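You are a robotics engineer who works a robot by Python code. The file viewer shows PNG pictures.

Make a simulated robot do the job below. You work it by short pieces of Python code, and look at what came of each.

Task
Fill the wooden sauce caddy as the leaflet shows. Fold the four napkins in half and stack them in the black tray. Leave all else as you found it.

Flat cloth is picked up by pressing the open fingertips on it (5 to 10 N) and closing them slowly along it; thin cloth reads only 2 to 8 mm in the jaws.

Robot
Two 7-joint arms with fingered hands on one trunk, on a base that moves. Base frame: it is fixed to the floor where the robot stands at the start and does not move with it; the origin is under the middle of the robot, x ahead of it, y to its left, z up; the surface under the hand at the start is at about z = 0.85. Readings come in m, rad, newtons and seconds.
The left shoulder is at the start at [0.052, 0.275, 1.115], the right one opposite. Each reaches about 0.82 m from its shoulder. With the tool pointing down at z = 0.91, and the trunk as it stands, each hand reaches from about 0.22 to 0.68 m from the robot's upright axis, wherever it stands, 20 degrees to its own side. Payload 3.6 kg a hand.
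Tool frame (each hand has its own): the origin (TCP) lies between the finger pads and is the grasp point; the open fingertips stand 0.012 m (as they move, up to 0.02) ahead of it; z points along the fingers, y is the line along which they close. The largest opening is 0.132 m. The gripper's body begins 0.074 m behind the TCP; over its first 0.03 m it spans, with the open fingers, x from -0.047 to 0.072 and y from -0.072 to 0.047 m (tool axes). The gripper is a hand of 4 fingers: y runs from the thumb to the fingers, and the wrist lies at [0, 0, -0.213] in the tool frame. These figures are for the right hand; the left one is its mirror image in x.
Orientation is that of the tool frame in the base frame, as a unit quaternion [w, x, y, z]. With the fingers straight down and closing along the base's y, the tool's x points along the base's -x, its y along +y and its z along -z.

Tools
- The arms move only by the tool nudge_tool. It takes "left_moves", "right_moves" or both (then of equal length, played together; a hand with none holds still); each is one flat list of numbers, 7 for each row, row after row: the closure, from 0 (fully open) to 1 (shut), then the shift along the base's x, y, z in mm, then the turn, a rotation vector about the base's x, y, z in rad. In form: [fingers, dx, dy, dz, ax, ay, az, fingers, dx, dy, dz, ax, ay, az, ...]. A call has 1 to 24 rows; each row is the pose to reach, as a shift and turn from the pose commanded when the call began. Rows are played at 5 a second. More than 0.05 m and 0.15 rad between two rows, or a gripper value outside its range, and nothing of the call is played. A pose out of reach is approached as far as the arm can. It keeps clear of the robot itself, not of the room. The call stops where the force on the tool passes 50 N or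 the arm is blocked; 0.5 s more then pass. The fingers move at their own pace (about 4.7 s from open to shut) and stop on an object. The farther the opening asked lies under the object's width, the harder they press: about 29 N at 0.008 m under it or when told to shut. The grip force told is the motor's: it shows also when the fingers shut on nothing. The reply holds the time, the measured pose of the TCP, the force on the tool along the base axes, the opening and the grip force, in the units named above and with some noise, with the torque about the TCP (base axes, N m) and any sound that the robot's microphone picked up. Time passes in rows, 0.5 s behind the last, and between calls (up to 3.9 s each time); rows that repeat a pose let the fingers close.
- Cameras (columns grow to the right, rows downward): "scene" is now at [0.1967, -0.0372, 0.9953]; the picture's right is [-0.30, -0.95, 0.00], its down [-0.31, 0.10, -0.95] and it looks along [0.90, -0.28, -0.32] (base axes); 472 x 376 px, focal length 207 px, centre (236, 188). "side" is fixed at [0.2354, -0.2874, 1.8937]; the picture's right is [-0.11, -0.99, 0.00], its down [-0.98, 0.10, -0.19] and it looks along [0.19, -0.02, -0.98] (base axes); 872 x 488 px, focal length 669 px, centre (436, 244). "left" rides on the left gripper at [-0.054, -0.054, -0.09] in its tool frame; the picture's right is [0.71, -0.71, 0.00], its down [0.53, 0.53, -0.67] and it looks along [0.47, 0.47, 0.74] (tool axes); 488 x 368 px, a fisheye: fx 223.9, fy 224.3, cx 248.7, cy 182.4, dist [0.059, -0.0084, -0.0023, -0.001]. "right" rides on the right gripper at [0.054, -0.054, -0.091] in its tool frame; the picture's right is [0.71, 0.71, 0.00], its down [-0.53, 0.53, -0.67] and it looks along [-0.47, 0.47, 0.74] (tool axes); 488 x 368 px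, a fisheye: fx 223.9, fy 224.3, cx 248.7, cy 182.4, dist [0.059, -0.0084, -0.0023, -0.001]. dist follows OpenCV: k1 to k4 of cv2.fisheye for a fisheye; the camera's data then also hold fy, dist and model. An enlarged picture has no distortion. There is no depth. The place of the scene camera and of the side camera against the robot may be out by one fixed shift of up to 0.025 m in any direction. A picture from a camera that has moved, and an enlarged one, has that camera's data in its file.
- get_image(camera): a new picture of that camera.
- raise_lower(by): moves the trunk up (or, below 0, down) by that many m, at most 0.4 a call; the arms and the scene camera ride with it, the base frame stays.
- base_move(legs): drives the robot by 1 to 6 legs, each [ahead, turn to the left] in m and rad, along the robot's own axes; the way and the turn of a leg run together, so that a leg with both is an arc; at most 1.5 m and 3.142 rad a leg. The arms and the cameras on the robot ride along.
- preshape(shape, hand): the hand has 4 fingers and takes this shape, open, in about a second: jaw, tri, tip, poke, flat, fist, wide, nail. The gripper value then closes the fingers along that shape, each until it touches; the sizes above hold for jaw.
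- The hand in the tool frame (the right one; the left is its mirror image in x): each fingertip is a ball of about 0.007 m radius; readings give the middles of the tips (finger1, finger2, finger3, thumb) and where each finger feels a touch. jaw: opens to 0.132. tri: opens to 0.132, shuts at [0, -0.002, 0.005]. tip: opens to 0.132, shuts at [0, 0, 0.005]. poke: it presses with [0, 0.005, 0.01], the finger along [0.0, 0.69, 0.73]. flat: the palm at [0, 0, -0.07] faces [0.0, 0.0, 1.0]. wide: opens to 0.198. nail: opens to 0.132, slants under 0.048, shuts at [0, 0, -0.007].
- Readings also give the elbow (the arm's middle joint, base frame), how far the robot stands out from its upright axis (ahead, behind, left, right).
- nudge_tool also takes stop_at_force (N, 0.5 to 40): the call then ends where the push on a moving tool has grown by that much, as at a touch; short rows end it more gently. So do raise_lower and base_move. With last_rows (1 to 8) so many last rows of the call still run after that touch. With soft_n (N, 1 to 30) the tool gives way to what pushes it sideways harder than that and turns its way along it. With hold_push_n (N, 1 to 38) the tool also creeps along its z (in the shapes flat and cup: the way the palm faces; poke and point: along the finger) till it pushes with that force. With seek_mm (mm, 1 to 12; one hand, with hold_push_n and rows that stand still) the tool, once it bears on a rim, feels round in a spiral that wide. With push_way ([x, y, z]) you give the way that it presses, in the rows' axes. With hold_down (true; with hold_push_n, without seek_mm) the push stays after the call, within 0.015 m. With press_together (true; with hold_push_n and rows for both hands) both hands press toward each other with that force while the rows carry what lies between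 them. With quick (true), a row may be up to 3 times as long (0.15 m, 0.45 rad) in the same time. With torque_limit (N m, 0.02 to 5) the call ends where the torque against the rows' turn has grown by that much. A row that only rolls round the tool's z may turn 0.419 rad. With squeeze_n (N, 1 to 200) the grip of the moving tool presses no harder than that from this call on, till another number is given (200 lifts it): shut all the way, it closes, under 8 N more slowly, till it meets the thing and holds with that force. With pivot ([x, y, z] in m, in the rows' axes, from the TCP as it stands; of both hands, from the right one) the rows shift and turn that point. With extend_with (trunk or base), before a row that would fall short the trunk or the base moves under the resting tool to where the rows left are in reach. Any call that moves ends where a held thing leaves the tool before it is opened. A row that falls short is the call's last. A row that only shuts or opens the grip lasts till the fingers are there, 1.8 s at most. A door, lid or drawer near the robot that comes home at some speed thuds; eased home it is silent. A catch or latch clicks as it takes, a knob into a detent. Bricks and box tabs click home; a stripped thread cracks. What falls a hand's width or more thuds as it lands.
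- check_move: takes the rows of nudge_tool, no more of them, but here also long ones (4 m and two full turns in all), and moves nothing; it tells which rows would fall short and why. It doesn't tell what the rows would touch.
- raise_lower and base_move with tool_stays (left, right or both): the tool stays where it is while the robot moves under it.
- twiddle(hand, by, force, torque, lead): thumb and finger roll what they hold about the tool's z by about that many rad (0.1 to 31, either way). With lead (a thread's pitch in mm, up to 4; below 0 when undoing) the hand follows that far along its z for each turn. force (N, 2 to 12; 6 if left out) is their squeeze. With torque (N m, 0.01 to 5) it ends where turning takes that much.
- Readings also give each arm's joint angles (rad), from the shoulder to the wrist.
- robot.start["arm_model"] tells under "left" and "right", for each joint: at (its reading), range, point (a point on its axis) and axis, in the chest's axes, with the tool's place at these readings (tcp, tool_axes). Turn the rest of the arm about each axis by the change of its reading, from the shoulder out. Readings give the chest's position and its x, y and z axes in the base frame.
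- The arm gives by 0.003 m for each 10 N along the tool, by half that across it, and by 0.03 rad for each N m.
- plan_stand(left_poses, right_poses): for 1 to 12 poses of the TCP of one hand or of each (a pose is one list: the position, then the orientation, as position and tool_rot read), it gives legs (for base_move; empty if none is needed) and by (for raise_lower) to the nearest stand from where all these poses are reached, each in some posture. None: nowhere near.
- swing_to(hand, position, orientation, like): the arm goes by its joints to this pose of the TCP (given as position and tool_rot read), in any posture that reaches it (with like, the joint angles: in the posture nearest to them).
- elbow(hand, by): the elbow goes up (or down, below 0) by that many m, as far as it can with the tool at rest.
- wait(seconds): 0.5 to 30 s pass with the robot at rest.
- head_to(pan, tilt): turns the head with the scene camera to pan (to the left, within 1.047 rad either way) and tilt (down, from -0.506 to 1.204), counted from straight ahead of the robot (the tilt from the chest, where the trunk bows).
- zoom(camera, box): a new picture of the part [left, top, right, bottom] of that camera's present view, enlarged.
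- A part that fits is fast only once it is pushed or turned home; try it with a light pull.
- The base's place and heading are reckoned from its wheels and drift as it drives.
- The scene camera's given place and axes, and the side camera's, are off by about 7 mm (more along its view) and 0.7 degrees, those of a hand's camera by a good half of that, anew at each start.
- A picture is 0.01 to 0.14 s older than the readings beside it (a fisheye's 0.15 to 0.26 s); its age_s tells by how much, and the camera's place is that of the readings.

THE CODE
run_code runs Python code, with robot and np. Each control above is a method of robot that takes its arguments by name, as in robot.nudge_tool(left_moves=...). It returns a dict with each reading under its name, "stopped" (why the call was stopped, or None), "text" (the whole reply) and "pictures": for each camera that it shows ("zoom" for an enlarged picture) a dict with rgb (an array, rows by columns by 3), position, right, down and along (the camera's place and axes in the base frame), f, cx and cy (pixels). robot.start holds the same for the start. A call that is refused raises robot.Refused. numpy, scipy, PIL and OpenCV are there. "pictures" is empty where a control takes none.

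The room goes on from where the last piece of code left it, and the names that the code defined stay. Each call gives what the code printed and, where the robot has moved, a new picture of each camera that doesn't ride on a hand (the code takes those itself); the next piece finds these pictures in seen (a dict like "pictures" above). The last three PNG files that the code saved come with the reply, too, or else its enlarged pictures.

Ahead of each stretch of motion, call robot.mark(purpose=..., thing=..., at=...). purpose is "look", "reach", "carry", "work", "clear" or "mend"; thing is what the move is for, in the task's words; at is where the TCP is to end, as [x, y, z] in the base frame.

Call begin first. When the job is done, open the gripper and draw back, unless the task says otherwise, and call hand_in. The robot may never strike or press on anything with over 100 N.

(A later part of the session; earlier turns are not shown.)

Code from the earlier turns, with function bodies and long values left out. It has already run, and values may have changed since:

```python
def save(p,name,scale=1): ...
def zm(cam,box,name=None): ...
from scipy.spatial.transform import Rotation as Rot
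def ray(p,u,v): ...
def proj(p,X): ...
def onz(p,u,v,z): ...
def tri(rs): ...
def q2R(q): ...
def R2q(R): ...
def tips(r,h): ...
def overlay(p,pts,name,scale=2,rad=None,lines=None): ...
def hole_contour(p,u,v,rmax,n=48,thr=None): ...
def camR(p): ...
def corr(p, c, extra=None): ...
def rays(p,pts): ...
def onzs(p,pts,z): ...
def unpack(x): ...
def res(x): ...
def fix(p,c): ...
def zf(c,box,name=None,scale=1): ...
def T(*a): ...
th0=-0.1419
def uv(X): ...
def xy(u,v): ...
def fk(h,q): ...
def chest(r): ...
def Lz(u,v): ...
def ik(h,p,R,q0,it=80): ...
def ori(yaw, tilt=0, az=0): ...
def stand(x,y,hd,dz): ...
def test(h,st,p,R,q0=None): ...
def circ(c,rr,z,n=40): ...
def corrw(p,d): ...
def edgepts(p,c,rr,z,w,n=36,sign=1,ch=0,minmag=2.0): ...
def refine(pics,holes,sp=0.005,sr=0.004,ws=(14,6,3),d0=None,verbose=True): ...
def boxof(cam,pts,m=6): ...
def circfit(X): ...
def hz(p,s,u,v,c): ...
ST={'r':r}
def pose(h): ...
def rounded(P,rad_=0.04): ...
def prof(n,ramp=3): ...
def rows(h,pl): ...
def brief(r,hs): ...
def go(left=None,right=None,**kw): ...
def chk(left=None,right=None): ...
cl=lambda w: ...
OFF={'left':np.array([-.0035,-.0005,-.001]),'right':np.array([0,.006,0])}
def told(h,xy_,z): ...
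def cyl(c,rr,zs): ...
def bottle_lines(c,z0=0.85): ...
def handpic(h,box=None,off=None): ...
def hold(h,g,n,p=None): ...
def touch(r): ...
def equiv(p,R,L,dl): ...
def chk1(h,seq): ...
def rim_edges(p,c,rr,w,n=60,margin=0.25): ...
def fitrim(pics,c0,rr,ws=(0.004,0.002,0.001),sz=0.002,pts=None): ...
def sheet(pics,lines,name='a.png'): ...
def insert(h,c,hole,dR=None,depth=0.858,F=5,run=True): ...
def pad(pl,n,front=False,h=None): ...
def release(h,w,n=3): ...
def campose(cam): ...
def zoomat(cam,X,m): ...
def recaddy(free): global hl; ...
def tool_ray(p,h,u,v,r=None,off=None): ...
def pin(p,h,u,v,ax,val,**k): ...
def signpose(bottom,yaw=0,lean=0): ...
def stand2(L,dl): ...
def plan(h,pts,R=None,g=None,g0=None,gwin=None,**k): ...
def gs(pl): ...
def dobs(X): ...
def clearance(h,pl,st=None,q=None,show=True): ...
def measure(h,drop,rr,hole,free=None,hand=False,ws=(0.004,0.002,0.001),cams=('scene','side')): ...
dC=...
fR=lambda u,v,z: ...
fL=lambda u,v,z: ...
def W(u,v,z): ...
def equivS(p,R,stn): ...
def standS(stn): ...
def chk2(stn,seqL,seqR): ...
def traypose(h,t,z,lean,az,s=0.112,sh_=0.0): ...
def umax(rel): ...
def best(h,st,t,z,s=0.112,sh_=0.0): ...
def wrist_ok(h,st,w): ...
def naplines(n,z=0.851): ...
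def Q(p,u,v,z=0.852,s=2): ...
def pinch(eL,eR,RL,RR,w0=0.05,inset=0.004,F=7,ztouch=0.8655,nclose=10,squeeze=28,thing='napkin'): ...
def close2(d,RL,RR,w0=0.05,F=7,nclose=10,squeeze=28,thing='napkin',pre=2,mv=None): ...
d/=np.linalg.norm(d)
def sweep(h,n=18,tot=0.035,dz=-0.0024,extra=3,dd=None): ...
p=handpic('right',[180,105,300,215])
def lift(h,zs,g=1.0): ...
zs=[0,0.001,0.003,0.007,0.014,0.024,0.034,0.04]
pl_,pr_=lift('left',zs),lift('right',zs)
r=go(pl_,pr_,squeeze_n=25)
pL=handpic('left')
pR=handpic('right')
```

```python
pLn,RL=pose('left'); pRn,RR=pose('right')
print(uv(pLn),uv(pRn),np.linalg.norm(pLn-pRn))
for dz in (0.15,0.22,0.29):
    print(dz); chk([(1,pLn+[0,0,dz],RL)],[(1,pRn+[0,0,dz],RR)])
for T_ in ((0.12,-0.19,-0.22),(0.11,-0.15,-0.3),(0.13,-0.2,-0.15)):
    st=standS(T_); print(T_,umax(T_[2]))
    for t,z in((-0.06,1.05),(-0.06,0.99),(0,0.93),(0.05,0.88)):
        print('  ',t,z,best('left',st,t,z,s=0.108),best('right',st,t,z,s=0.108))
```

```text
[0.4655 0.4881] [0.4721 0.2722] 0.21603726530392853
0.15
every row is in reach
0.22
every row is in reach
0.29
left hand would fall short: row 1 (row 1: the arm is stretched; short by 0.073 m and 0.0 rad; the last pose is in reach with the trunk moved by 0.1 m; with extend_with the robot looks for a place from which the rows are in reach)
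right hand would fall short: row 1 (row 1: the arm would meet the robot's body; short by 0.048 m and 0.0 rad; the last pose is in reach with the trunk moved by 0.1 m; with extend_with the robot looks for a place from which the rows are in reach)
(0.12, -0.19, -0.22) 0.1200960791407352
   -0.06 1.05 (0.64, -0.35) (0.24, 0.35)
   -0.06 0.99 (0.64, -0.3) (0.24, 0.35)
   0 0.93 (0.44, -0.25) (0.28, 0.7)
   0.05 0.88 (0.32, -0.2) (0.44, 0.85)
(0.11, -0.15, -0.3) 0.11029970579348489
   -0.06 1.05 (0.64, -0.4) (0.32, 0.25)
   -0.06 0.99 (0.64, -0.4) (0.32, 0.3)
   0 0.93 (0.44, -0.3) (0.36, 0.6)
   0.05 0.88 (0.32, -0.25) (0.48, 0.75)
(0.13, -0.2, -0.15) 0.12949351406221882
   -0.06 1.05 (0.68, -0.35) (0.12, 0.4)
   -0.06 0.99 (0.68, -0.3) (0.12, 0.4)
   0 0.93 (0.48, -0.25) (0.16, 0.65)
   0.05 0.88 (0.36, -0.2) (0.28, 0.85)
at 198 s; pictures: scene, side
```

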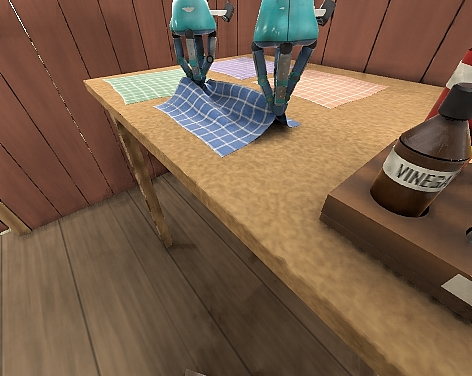

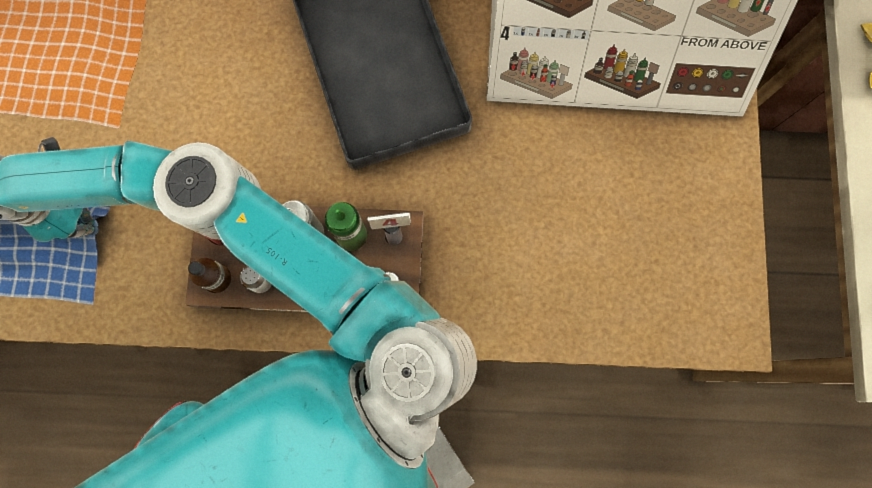

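```python
from scipy.interpolate import PchipInterpolator
def key_now():
    (a,Ra),(b,Rb)=pose('left'),pose('right'); return (a,Ra,b,Rb)
def plan2(keys,n=None,g=1.0,step=0.036,astep=0.12,ramp=3,start=None):
    K=[start or key_now()]+list(keys); a0,Ra0,b0,Rb0=K[0]; V=[]; last=None
    for a,Ra,b,Rb in K:
        dd=np.array(a)-np.array(b); psi=np.arctan2(dd[1],dd[0])
        if last is not None: psi=last+(psi-last+np.pi)%(2*np.pi)-np.pi
        last=psi
        V.append(np.r_[(np.array(a)+b)/2,psi,np.hypot(*dd[:2])/2,dd[2]/2,(Ra*Ra0.inv()).as_rotvec(),(Rb*Rb0.inv()).as_rotvec()])
    V=np.array(V)
    def unp(v):
        e=np.array([np.cos(v[3])*v[4],np.sin(v[3])*v[4],v[5]])
        return v[:3]+e,Rot.from_rotvec(v[6:9])*Ra0,v[:3]-e,Rot.from_rotvec(v[9:12])*Rb0
    def dist(k1,k2): return max(np.linalg.norm(k1[0]-k2[0])/step,np.linalg.norm(k1[2]-k2[2])/step,(k1[1]*k2[1].inv()).magnitude()/astep,(k1[3]*k2[3].inv()).magnitude()/astep,1e-4)
    s=np.r_[0,np.cumsum([dist(unp(V[i]),unp(V[i+1])) for i in range(len(V)-1)])]
    I=PchipInterpolator(s,V); ss=np.linspace(0,s[-1],200); U=[unp(I(x)) for x in ss]
    c=np.r_[0,np.cumsum([dist(U[i],U[i+1]) for i in range(199)])]
    if n is None:
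        n=2
        while np.diff(np.r_[0,prof(n,ramp)]).max()*c[-1]>1: n+=1
    O=[unp(I(np.interp(f*c[-1],c,ss))) for f in prof(n,ramp)]
    return [(g,o[0],o[1]) for o in O],[(g,o[2],o[3]) for o in O]
def basepose():
    x,y,h=ST['r']['robot x, y, heading']; return np.r_[uv(np.array([x,y,0])),h-th0]
T_=(0.118,-0.19,-0.22)
def traykey(t,z,lL,aL,lR,aR,s=0.108,sh_=-0.005,back=0.0):
    a,Ra=traypose('left',t,z,lL,aL,s,sh_); b,Rb=traypose('right',t,z,lR,aR,s,sh_)
    bk=-back*np.array([np.cos(th0+T_[2]),np.sin(th0+T_[2]),0])
    return (a+bk-OFF['left'],Ra,b+bk-OFF['right'],Rb)
def eqkey(k,stn): return equivS(k[0],k[1],stn)+equivS(k[2],k[3],stn)
print(basepose())
k0=key_now()
kup=(k0[0]+[0,0,0.11],k0[1],k0[2]+[0,0,0.11],k0[3])
for back,lL,lR in((0.1,0.5,0.24),(0.12,0.5,0.24),(0.1,0.6,0.3),(0.14,0.45,0.2)):
    kc=eqkey(traykey(-0.04,1.19,lL,-0.3,lR,0.35,back=back),T_)
    pl_,pr_=plan2([kup,kc]); print(back,len(pl_),kc[0].round(3),kc[2].round(3)); chk(pl_,pr_)
```

```text
[ 0.0818 -0.0471  0.6189]
0.1 13 [0.543 0.421 1.19 ] [0.443 0.231 1.19 ]
every row is in reach
0.12 13 [0.525 0.412 1.19 ] [0.425 0.222 1.19 ]
every row is in reach
0.1 13 [0.543 0.421 1.19 ] [0.443 0.231 1.19 ]
every row is in reach
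0.14 13 [0.508 0.402 1.19 ] [0.407 0.212 1.19 ]
every row is in reach
at 198 s; pictures: scene, side
```

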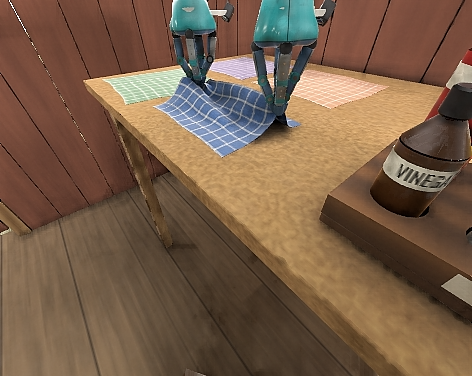

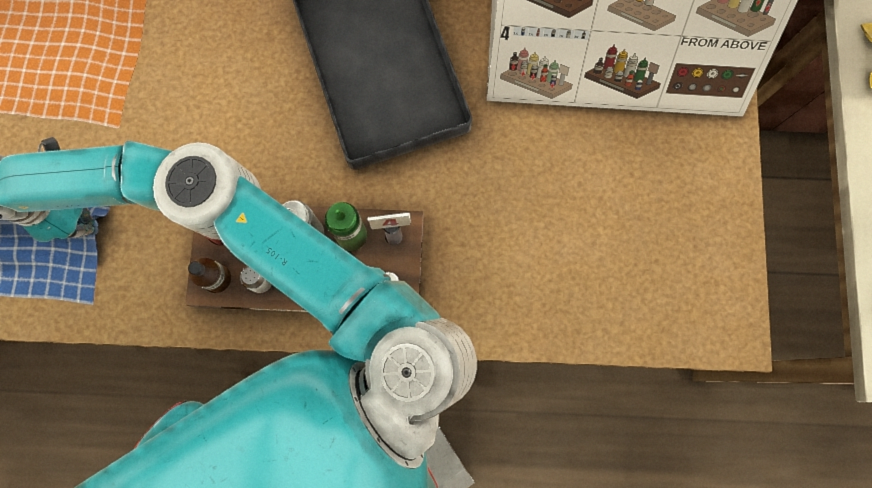

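```python
kc=eqkey(traykey(-0.04,1.19,0.5,-0.3,0.24,0.35,back=0.1),T_)
pl_,pr_=plan2([kup,kc],n=18)
print(gs(pl_),gs(pr_))
robot.mark(purpose='carry',thing='blue napkin',at=[float(x) for x in pl_[-1][1]])
r=go(pl_,pr_)
r=robot.head_to(pan=0.2,tilt=0.4); ST['r']=r
pL=handpic('left'); save(pL,'hl.png',2)
pR=handpic('right'); save(pR,'hr.png',2)
ps=campose('scene'); save(ps,'sc.png',2)
```

```text
[1.0, 1.0, 1.0, 1.0, 1.0, 1.0, 1.0, 1.0, 1.0, 1.0, 1.0, 1.0, 1.0, 1.0, 1.0, 1.0, 1.0, 1.0] [1.0, 1.0, 1.0, 1.0, 1.0, 1.0, 1.0, 1.0, 1.0, 1.0, 1.0, 1.0, 1.0, 1.0, 1.0, 1.0, 1.0, 1.0]
left t 201.8 pos [0.5432, 0.4196, 1.1909] zdir [ 0.442  0.184 -0.878] yaw 0.295 F [-1.6, -3.3, 0.8] w 0.0 grip 25.1 q [1.922, 0.895, -1.511, 1.22, -1.456, 1.299, -1.018]
right t 201.8 pos [0.4434, 0.2313, 1.19] zdir [ 0.113  0.203 -0.973] yaw 1.841 F [1.3, 2.3, -0.7] w 0.0085 grip 24.5 q [1.998, 0.26, -1.131, 1.086, -1.435, 1.648, 1.48]
left joints allow a turn about the tool's z of: [1.92, -4.014]
right joints allow a turn about the tool's z of: [1.571, -4.363]
at 203 s; pictures: scene, side, hl.png, hr.png, sc.png
```

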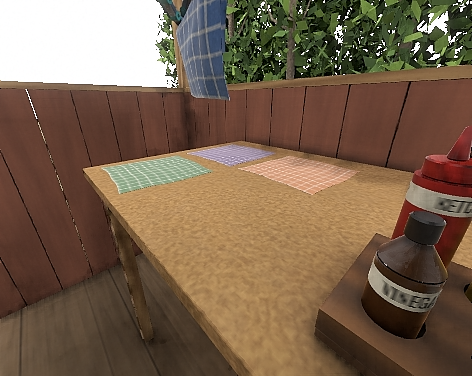

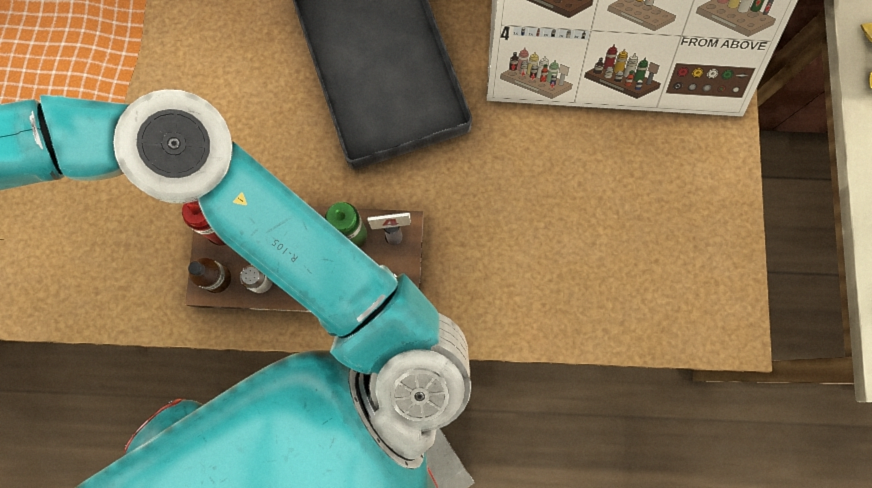

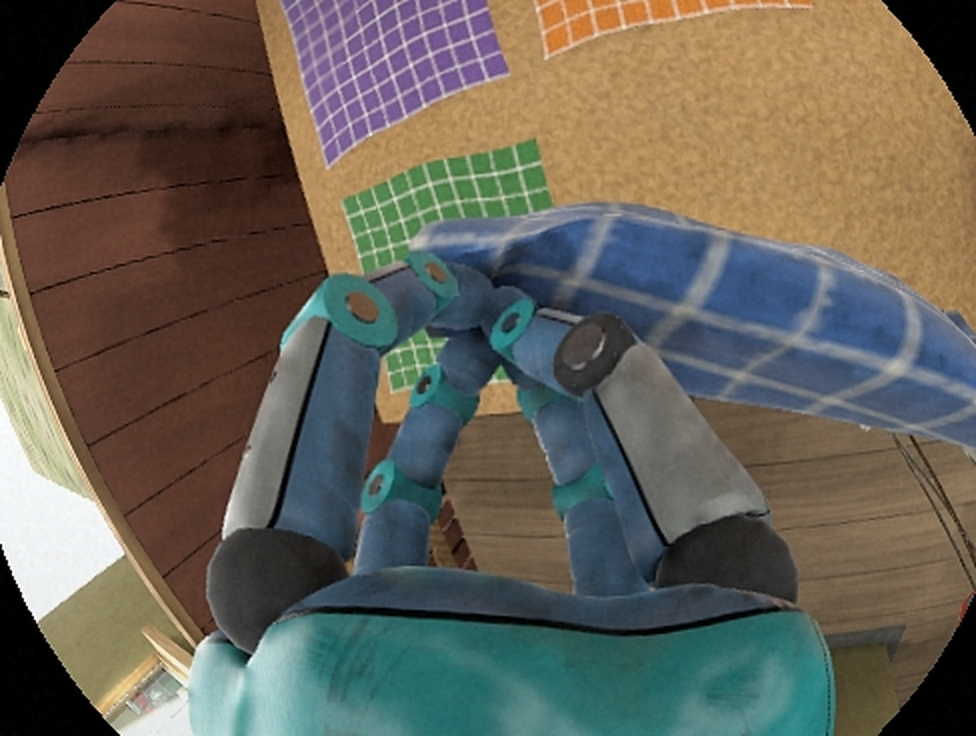

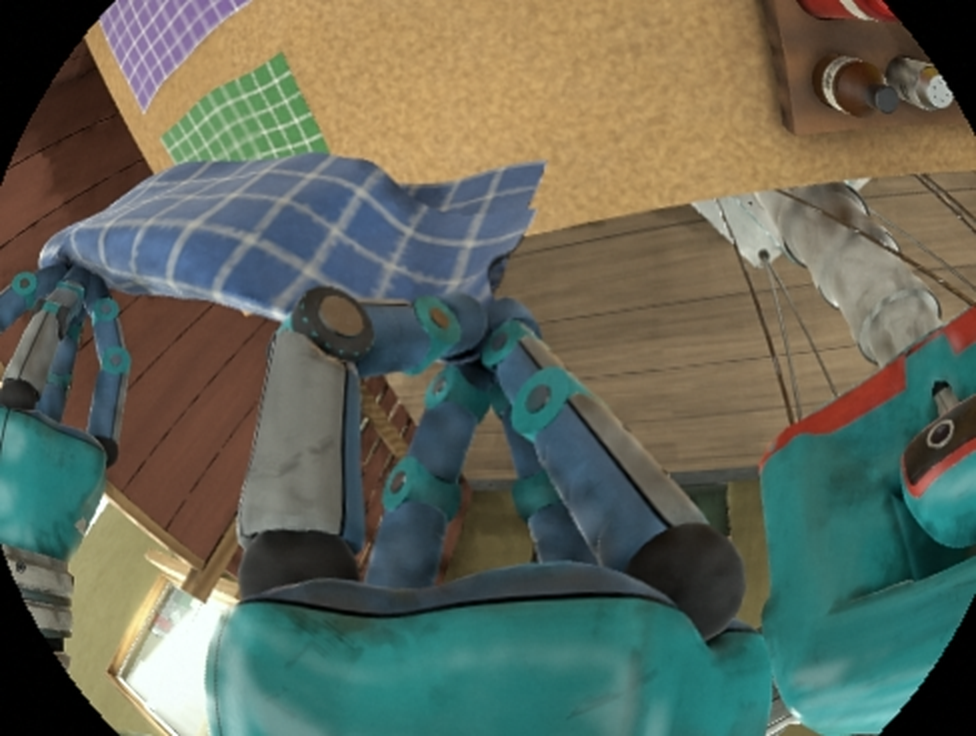

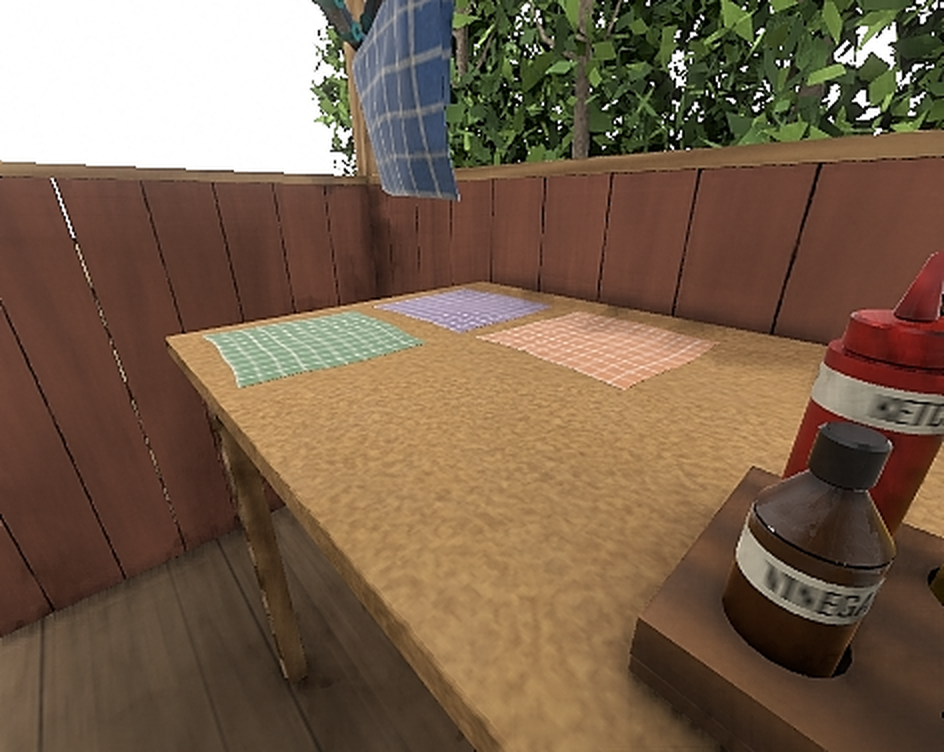

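```python
ps=corrw(zf('scene',[150,0,270,115]),dC); save(ps,'sc.png',2)
p=handpic('right',[170,50,310,190]); save(p,'hr.png',2)
print(ps['position'],ps['rgb'].shape)
```

```text
[0.2269 0.0412 1.05  ] (376, 472, 3)
at 203 s; pictures: sc.png, hr.png
```

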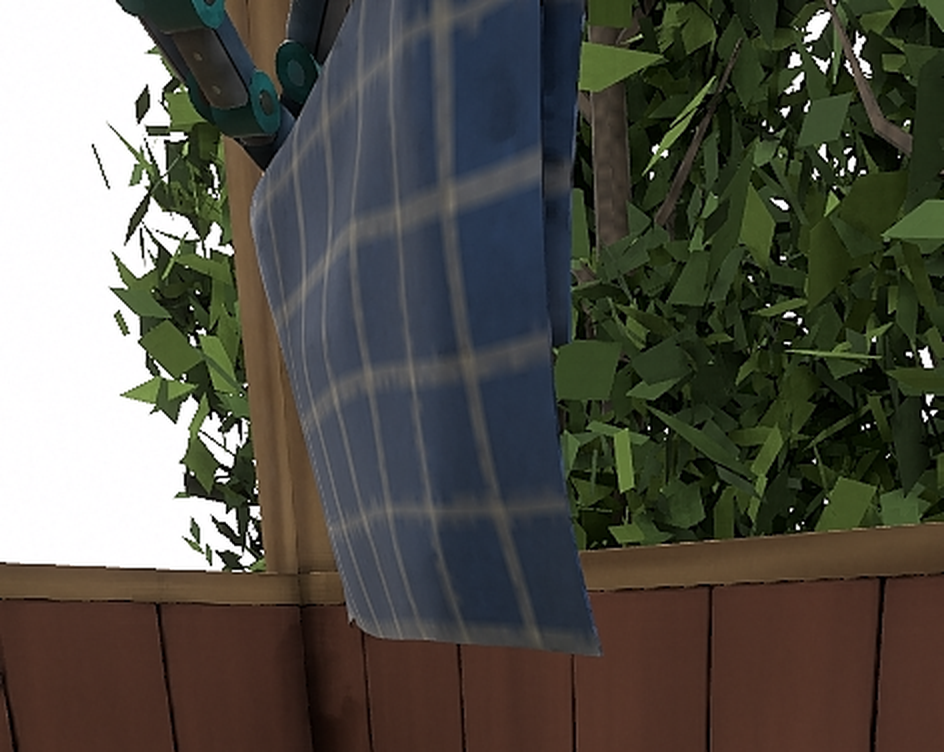

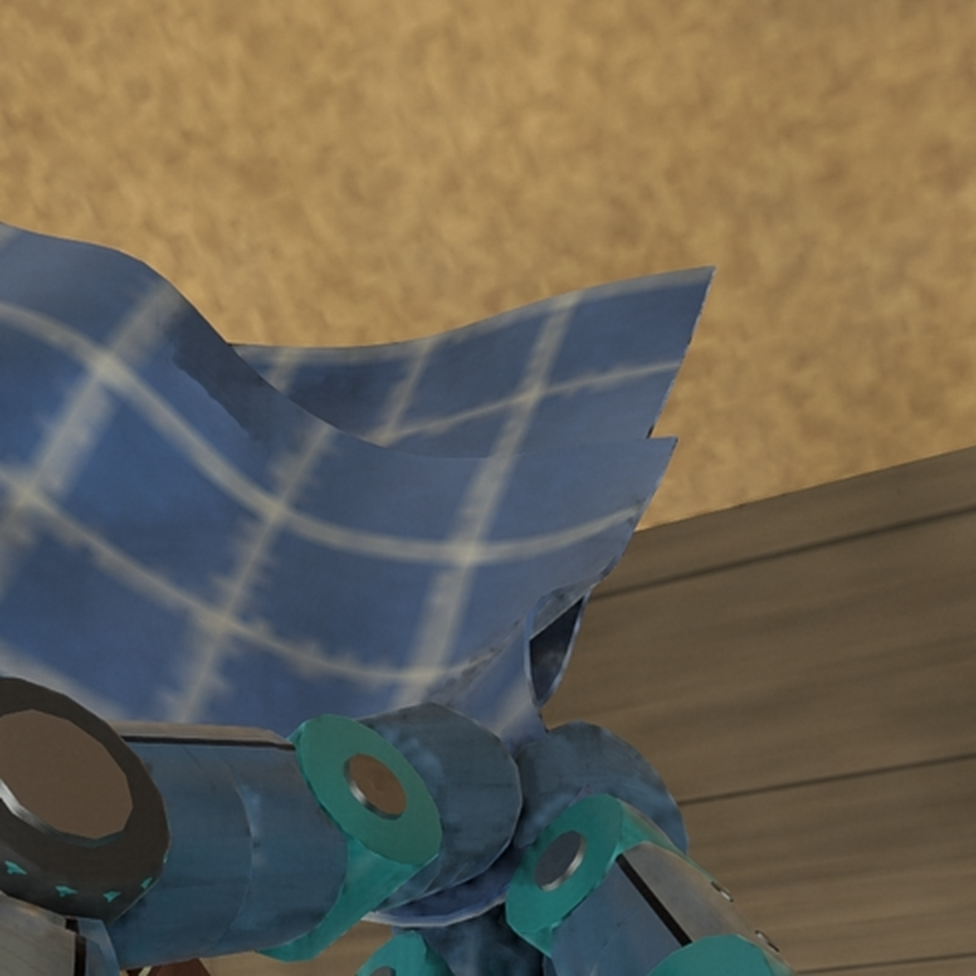

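```python
a,Ra,b,Rb=key_now(); e_=(a-b)/np.linalg.norm(a-b)
def atdist(p,u,v,X,s=2):
    o,dd=ray(p,u/s,v/s); t=np.dot((X-o)[:2],dd[:2])/np.dot(dd[:2],dd[:2]); return o+dd*t
for nm,(u,v),X in(('nearR',(600,655),b),('farR',(570,342),b),('left corner',(350,622),a+0.02*e_),('line1',(570,505),b),('line2',(550,345),b),('line3',(542,160),b)):
    Y=atdist(ps,u,v,X); print(nm,Y.round(3),'below TCP',round(1.19-Y[2],3), 'side',round(float(np.cross(e_,Y-b)[2]),3))
p=handpic('right',[0,50,180,190]); save(p,'hr.png',2)
p=handpic('left',[180,60,400,240]); save(p,'hl.png',2)
ps2=corrw(zf('scene',[170,60,240,110]),dC); save(ps2,'sc.png',2)
```

```text
nearR [0.446 0.228 1.05 ] below TCP 0.14 side -0.004
farR [0.443 0.232 1.102] below TCP 0.088 side 0.0
left corner [0.557 0.434 1.06 ] below TCP 0.13 side -0.005
line1 [0.443 0.232 1.076] below TCP 0.114 side 0.001
line2 [0.44  0.234 1.101] below TCP 0.089 side 0.004
line3 [0.44  0.235 1.129] below TCP 0.061 side 0.004
at 203 s; pictures: hr.png, hl.png, sc.png
```

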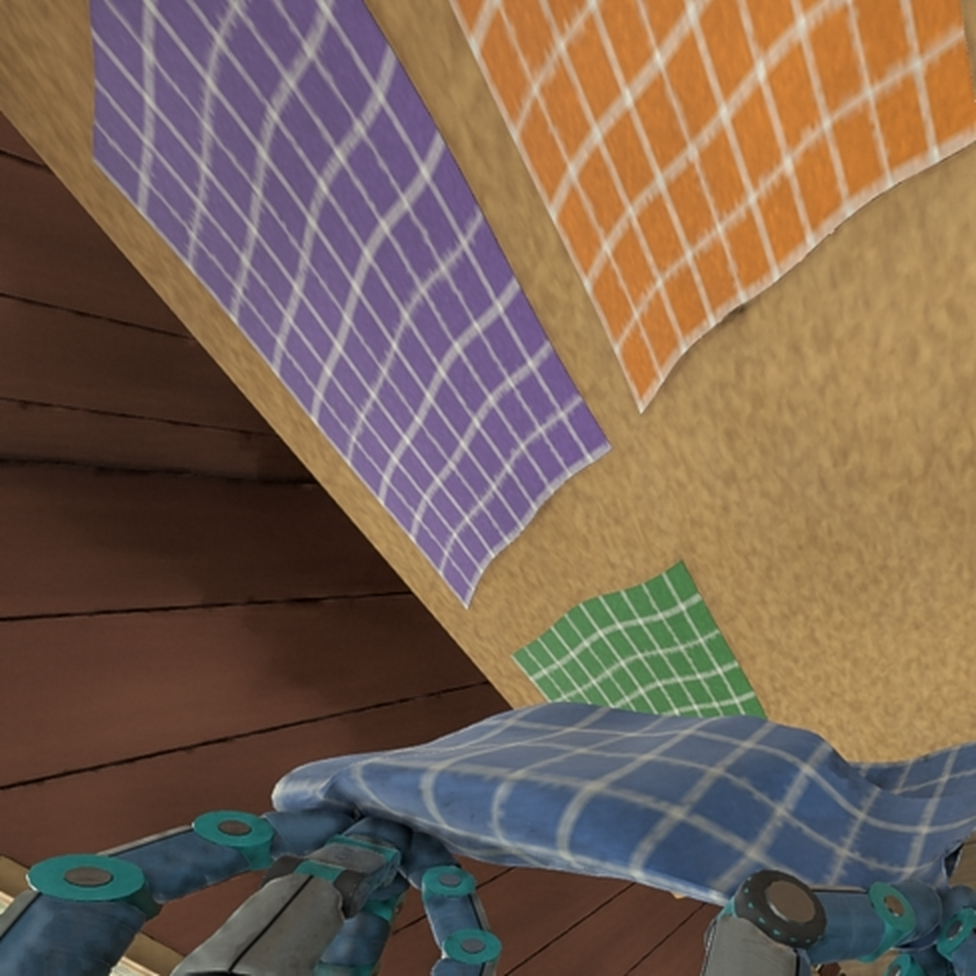

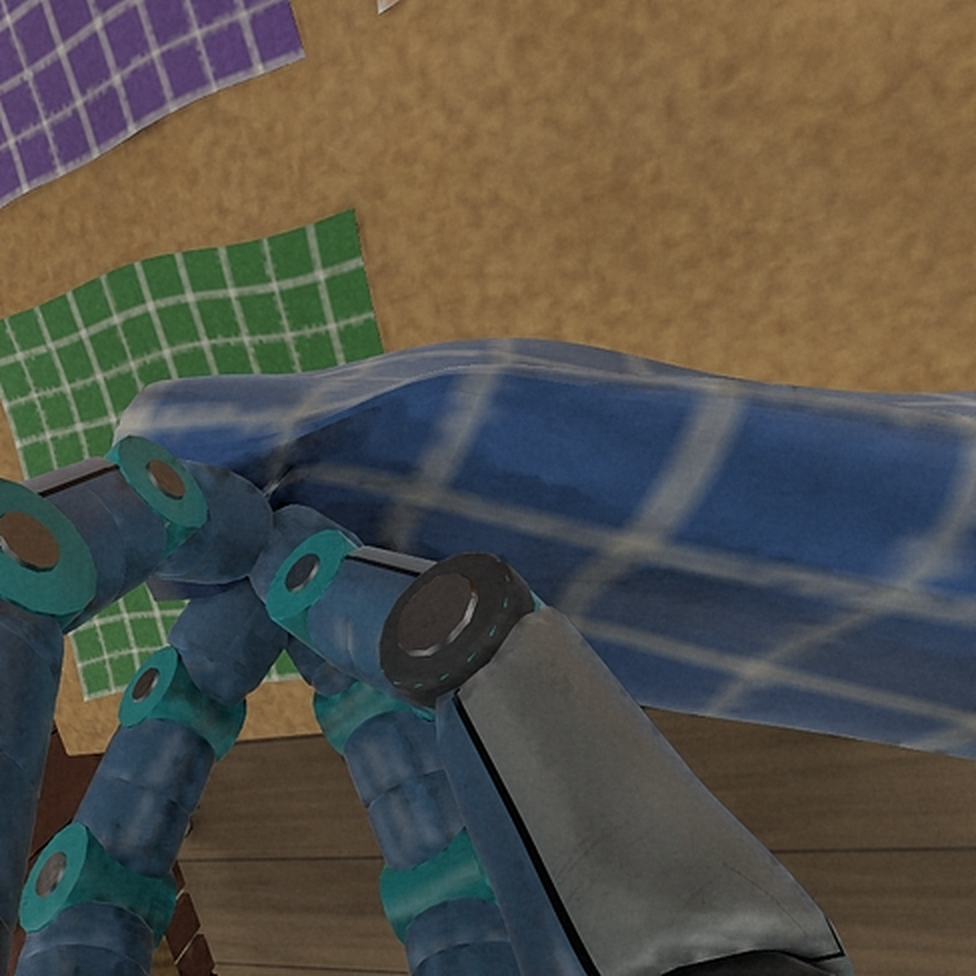

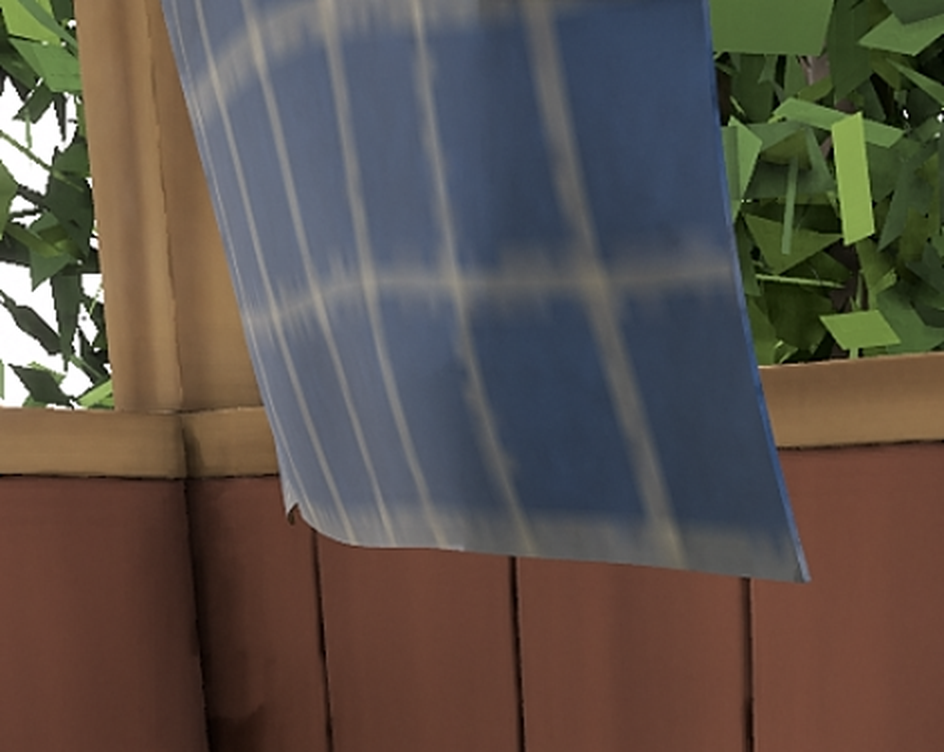

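```python
from scipy.optimize import minimize
PV=0.04
def simlegs(b0,legs,m=12):
    u,v,h=b0; P=np.array([u+PV*np.cos(h),v+PV*np.sin(h)]); out=[]
    for L,a in legs:
        for i in range(m):
            hm=h+a/m/2; P=P+L/m*np.array([np.cos(hm),np.sin(hm)]); h+=a/m
            out.append([P[0]-PV*np.cos(h),P[1]-PV*np.sin(h),h])
    return np.array(out)
def planlegs(tg,nl=2,b0=None,tol=0.003,wa=0.25,extra=None):
    b0=basepose() if b0 is None else b0; res_=[]
    rng=np.random.default_rng(0)
    for k in range(25):
        x0=rng.normal(0,1,2*nl)*np.tile([0.3,0.6],nl)
        cost=lambda x: np.sum(np.sqrt(x[0::2]**2+1e-4))+wa*np.sum(np.sqrt(x[1::2]**2+1e-4))
        cons=[{'type':'eq','fun':lambda x: simlegs(b0,x.reshape(-1,2))[-1]-np.array(tg)},
              {'type':'ineq','fun':lambda x: (lambda S_:umax_(S_[:,2])+tol-S_[:,0])(simlegs(b0,x.reshape(-1,2)))}]
        if extra: cons.append({'type':'ineq','fun':lambda x: extra(simlegs(b0,x.reshape(-1,2)))})
        o=minimize(cost,x0,constraints=cons,method='SLSQP',options={'maxiter':100})
        if o.success: res_.append((round(o.fun,3),tuple(np.round(o.x,3))))
    return sorted(set(res_))[:4]
umax_=lambda rel: 0.277-np.maximum(0.125*np.cos(rel)+0.16*np.abs(np.sin(rel)),0.06*np.cos(rel)+0.25*np.abs(np.sin(rel)))
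for nl in (2,3):
    for s_ in planlegs(T_,nl): print(s_)
```

```text
(np.float64(1.061), (np.float64(-0.409), np.float64(-0.83), np.float64(0.442), np.float64(-0.009)))
(np.float64(1.061), (np.float64(-0.409), np.float64(-0.829), np.float64(0.442), np.float64(-0.01)))
(np.float64(1.061), (np.float64(-0.408), np.float64(-0.83), np.float64(0.442), np.float64(-0.009)))
(np.float64(1.076), (np.float64(-0.441), np.float64(-0.015), np.float64(0.423), np.float64(-0.824)))
(np.float64(0.667), (np.float64(-0.217), np.float64(-0.0), np.float64(0.0), np.float64(-0.839), np.float64(0.225), np.float64(0.0)))
at 203 s; pictures: none, as the robot has not moved
```

```python
kT=traykey(-0.04,1.19,0.5,-0.3,0.24,0.35,back=0.1)
robot.mark(purpose='carry',thing='blue napkin',at=[float(x) for x in kT[0]])
r=robot.base_move(legs=[[-0.217,0],[0,-0.839],[0.218,0]]); ST['r']=r; brief(r,['left','right']); print(basepose())
ps=campose('scene'); save(ps,'sc.png',2)
pL=handpic('left'); save(pL,'hl.png',2)
pR=handpic('right'); save(pR,'hr.png',2)
```

```text
left t 209.0 pos [0.7652, -0.2311, 1.1905] zdir [ 0.431 -0.206 -0.878] yaw -0.539 F [-3.0, -0.6, 0.3] w 0.0 grip 25.1 q [1.92, 0.899, -1.51, 1.223, -1.456, 1.299, -1.019]
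right t 209.0 pos [0.5576, -0.2847, 1.19] zdir [ 0.23   0.052 -0.972] yaw 1.008 F [2.5, 0.3, -0.3] w 0.0085 grip 25.0 q [1.997, 0.264, -1.131, 1.098, -1.436, 1.646, 1.485]
[ 0.1228 -0.196  -0.2131]
at 210 s; pictures: scene, side, sc.png, hl.png, hr.png
```

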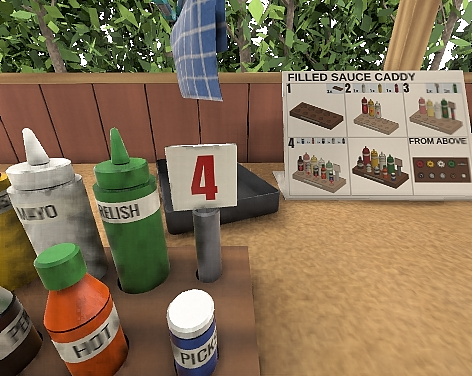

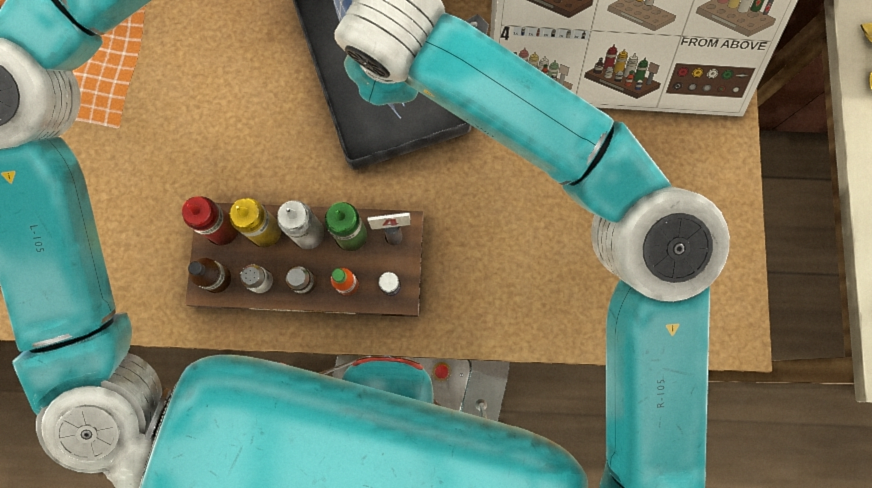

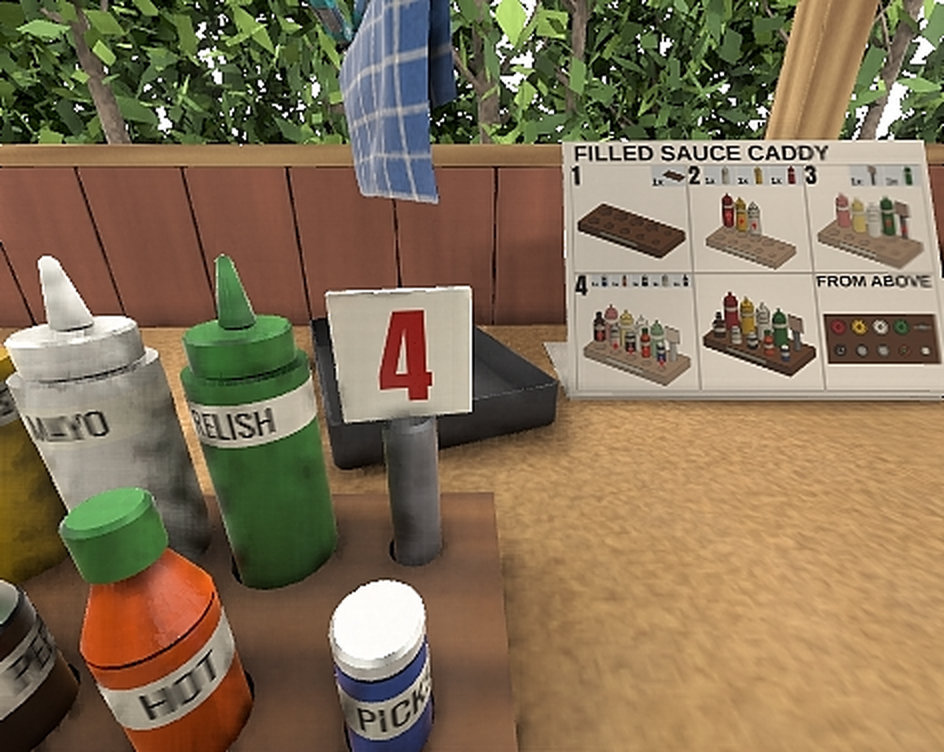

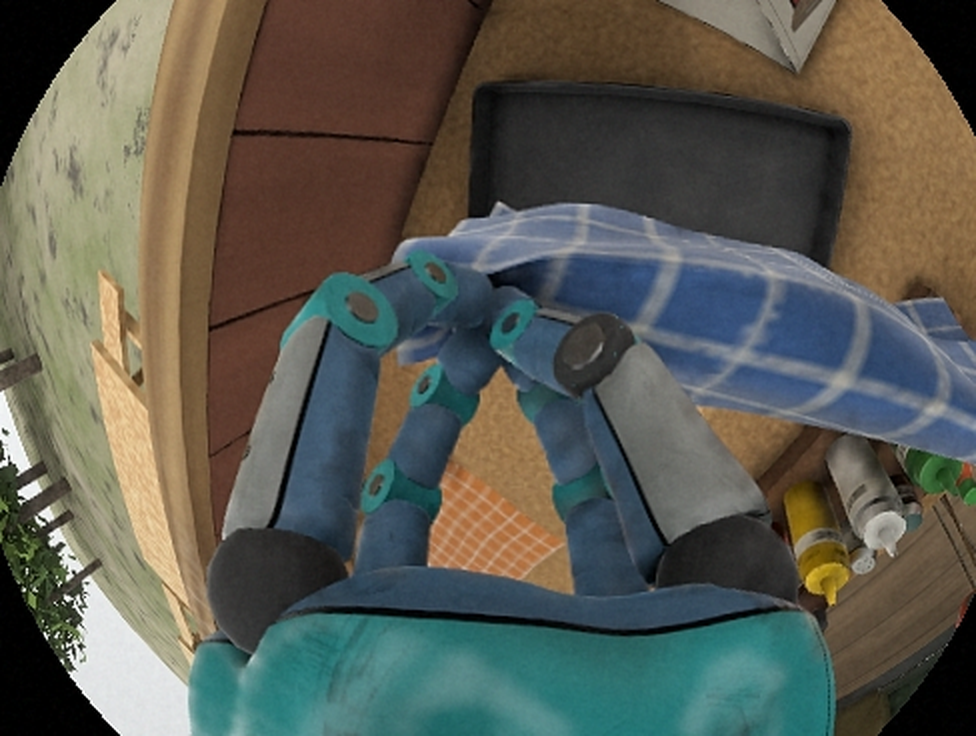

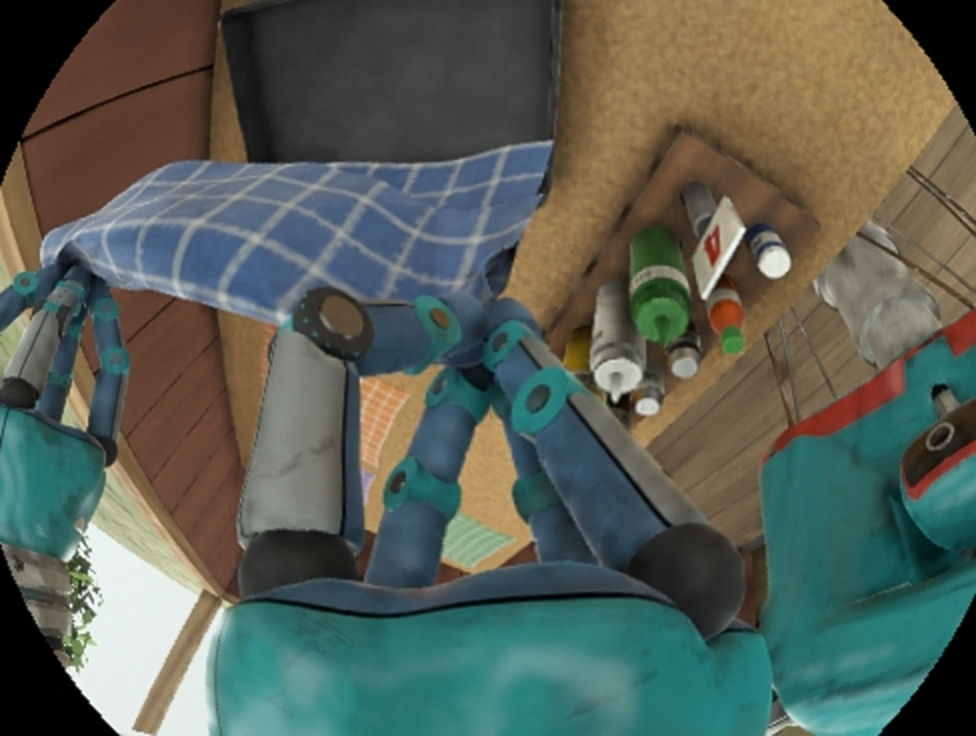

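```python
TRC=[(0.589,-0.115),(0.660,-0.297),(0.953,-0.185),(0.880,0.000)]
def traylines(z=0.892):
    P=[W(*p,z) for p in TRC]; return [np.linspace(P[i],P[(i+1)%4],12) for i in range(4)]
p=handpic('left',[190,10,470,200]); overlay(p,None,'hl.png',2,lines=traylines()); pl1=p
p=handpic('right',[90,0,330,200]); overlay(p,None,'hr.png',2,lines=traylines()); pr1=p
ps=corrw(zf('scene',[140,0,300,240]),dC); overlay(ps,None,'sc.png',2,lines=traylines())
```

```text
at 213 s; pictures: hl.png, hr.png, sc.png
```

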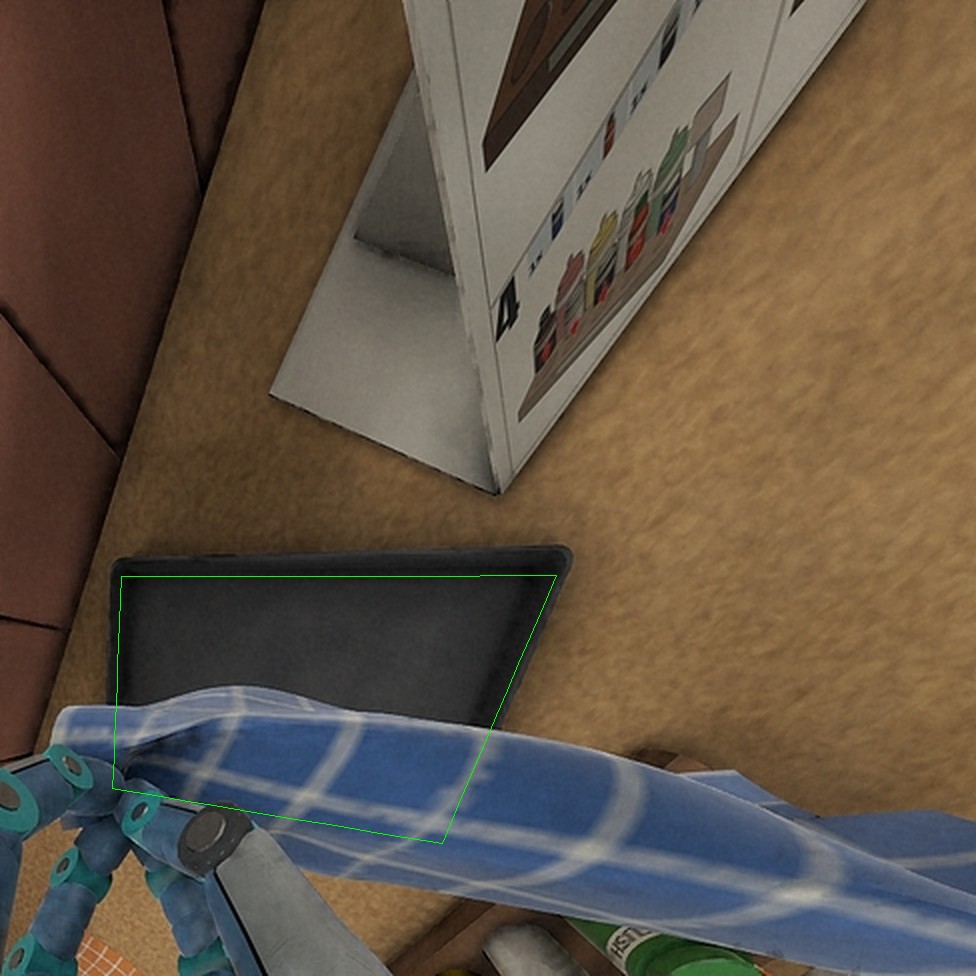

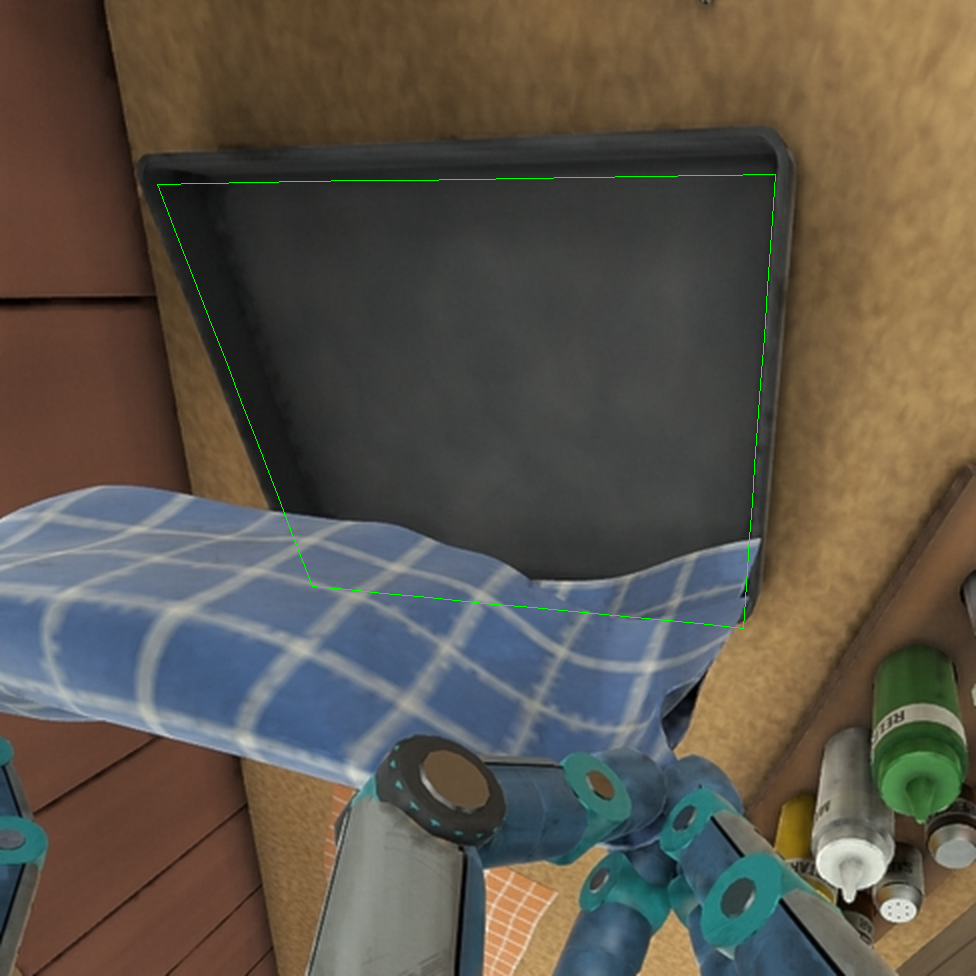

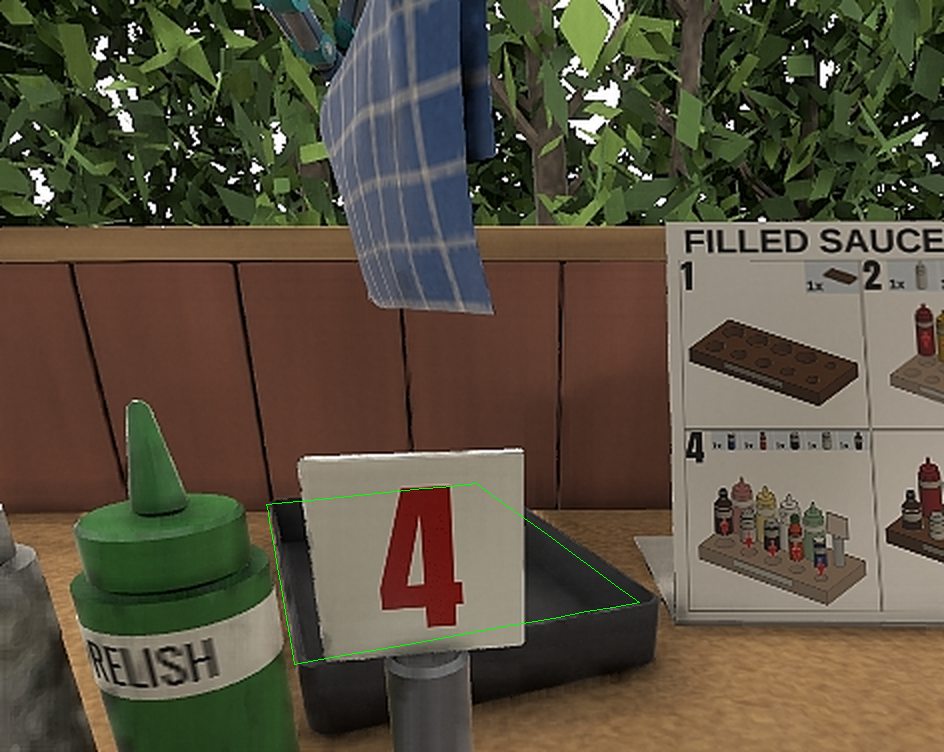

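```python
X1,e1=T((pl1,2,113,558),(pr1,2,137,155)); X2,e2=T((pl1,2,577,545),(pr1,2,795,126),(ps,2,664,597))
print(uv(X1),X1[2],e1,uv(X2),X2[2],e2)
for z in (0.885,0.89):
    print(z,'farR',Q(pl1,113,558,z),Q(pr1,137,155,z),'nearR',Q(pl1,577,545,z),Q(pr1,795,126,z),Q(ps,664,597,z),'nearL',Q(ps,300,672,z),'farL',Q(ps,270,502,z))
print('leaflet',Q(pl1,499,494,0.851),Q(ps,674,626,0.851))
Xn,en=T((ps,2,137,401),(pr1,2,921,822)); print('relish tip',Xn,en)
# side camera (fixed) view of tray corners
pS=campose('side'); pz=zf('side',[270,0,520,190]); save(pz,'sd.png',1.5)
print('floor', Q(pr1,765,182,0.853),Q(pr1,215,190,0.853))
```

```text
[ 0.9673 -0.1931] 0.887942543951426 [2.3 2.3] [ 0.661  -0.3121] 0.8941641906635178 [2.3 2.5 0.9]
0.885 farR [ 0.9703 -0.1952] [ 0.9682 -0.1907] nearR [ 0.6606 -0.3164] [ 0.66   -0.3121] [ 0.6834 -0.3171] nearL [ 0.5938 -0.1153] farL [0.9138 0.0097]
0.89 farR [ 0.9678 -0.1949] [ 0.9635 -0.1919] nearR [ 0.6619 -0.3146] [ 0.6592 -0.3118] [ 0.6721 -0.3142] nearL [ 0.5852 -0.1185] farL [0.8955 0.0026]
leaflet [ 0.7162 -0.337 ] [ 0.7107 -0.3327]
relish tip [ 0.4544 -0.1962  1.03  ] [0.4 0.4]
floor [ 0.6699 -0.2943] [ 0.9538 -0.1855]
at 213 s; pictures: sd.png
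```

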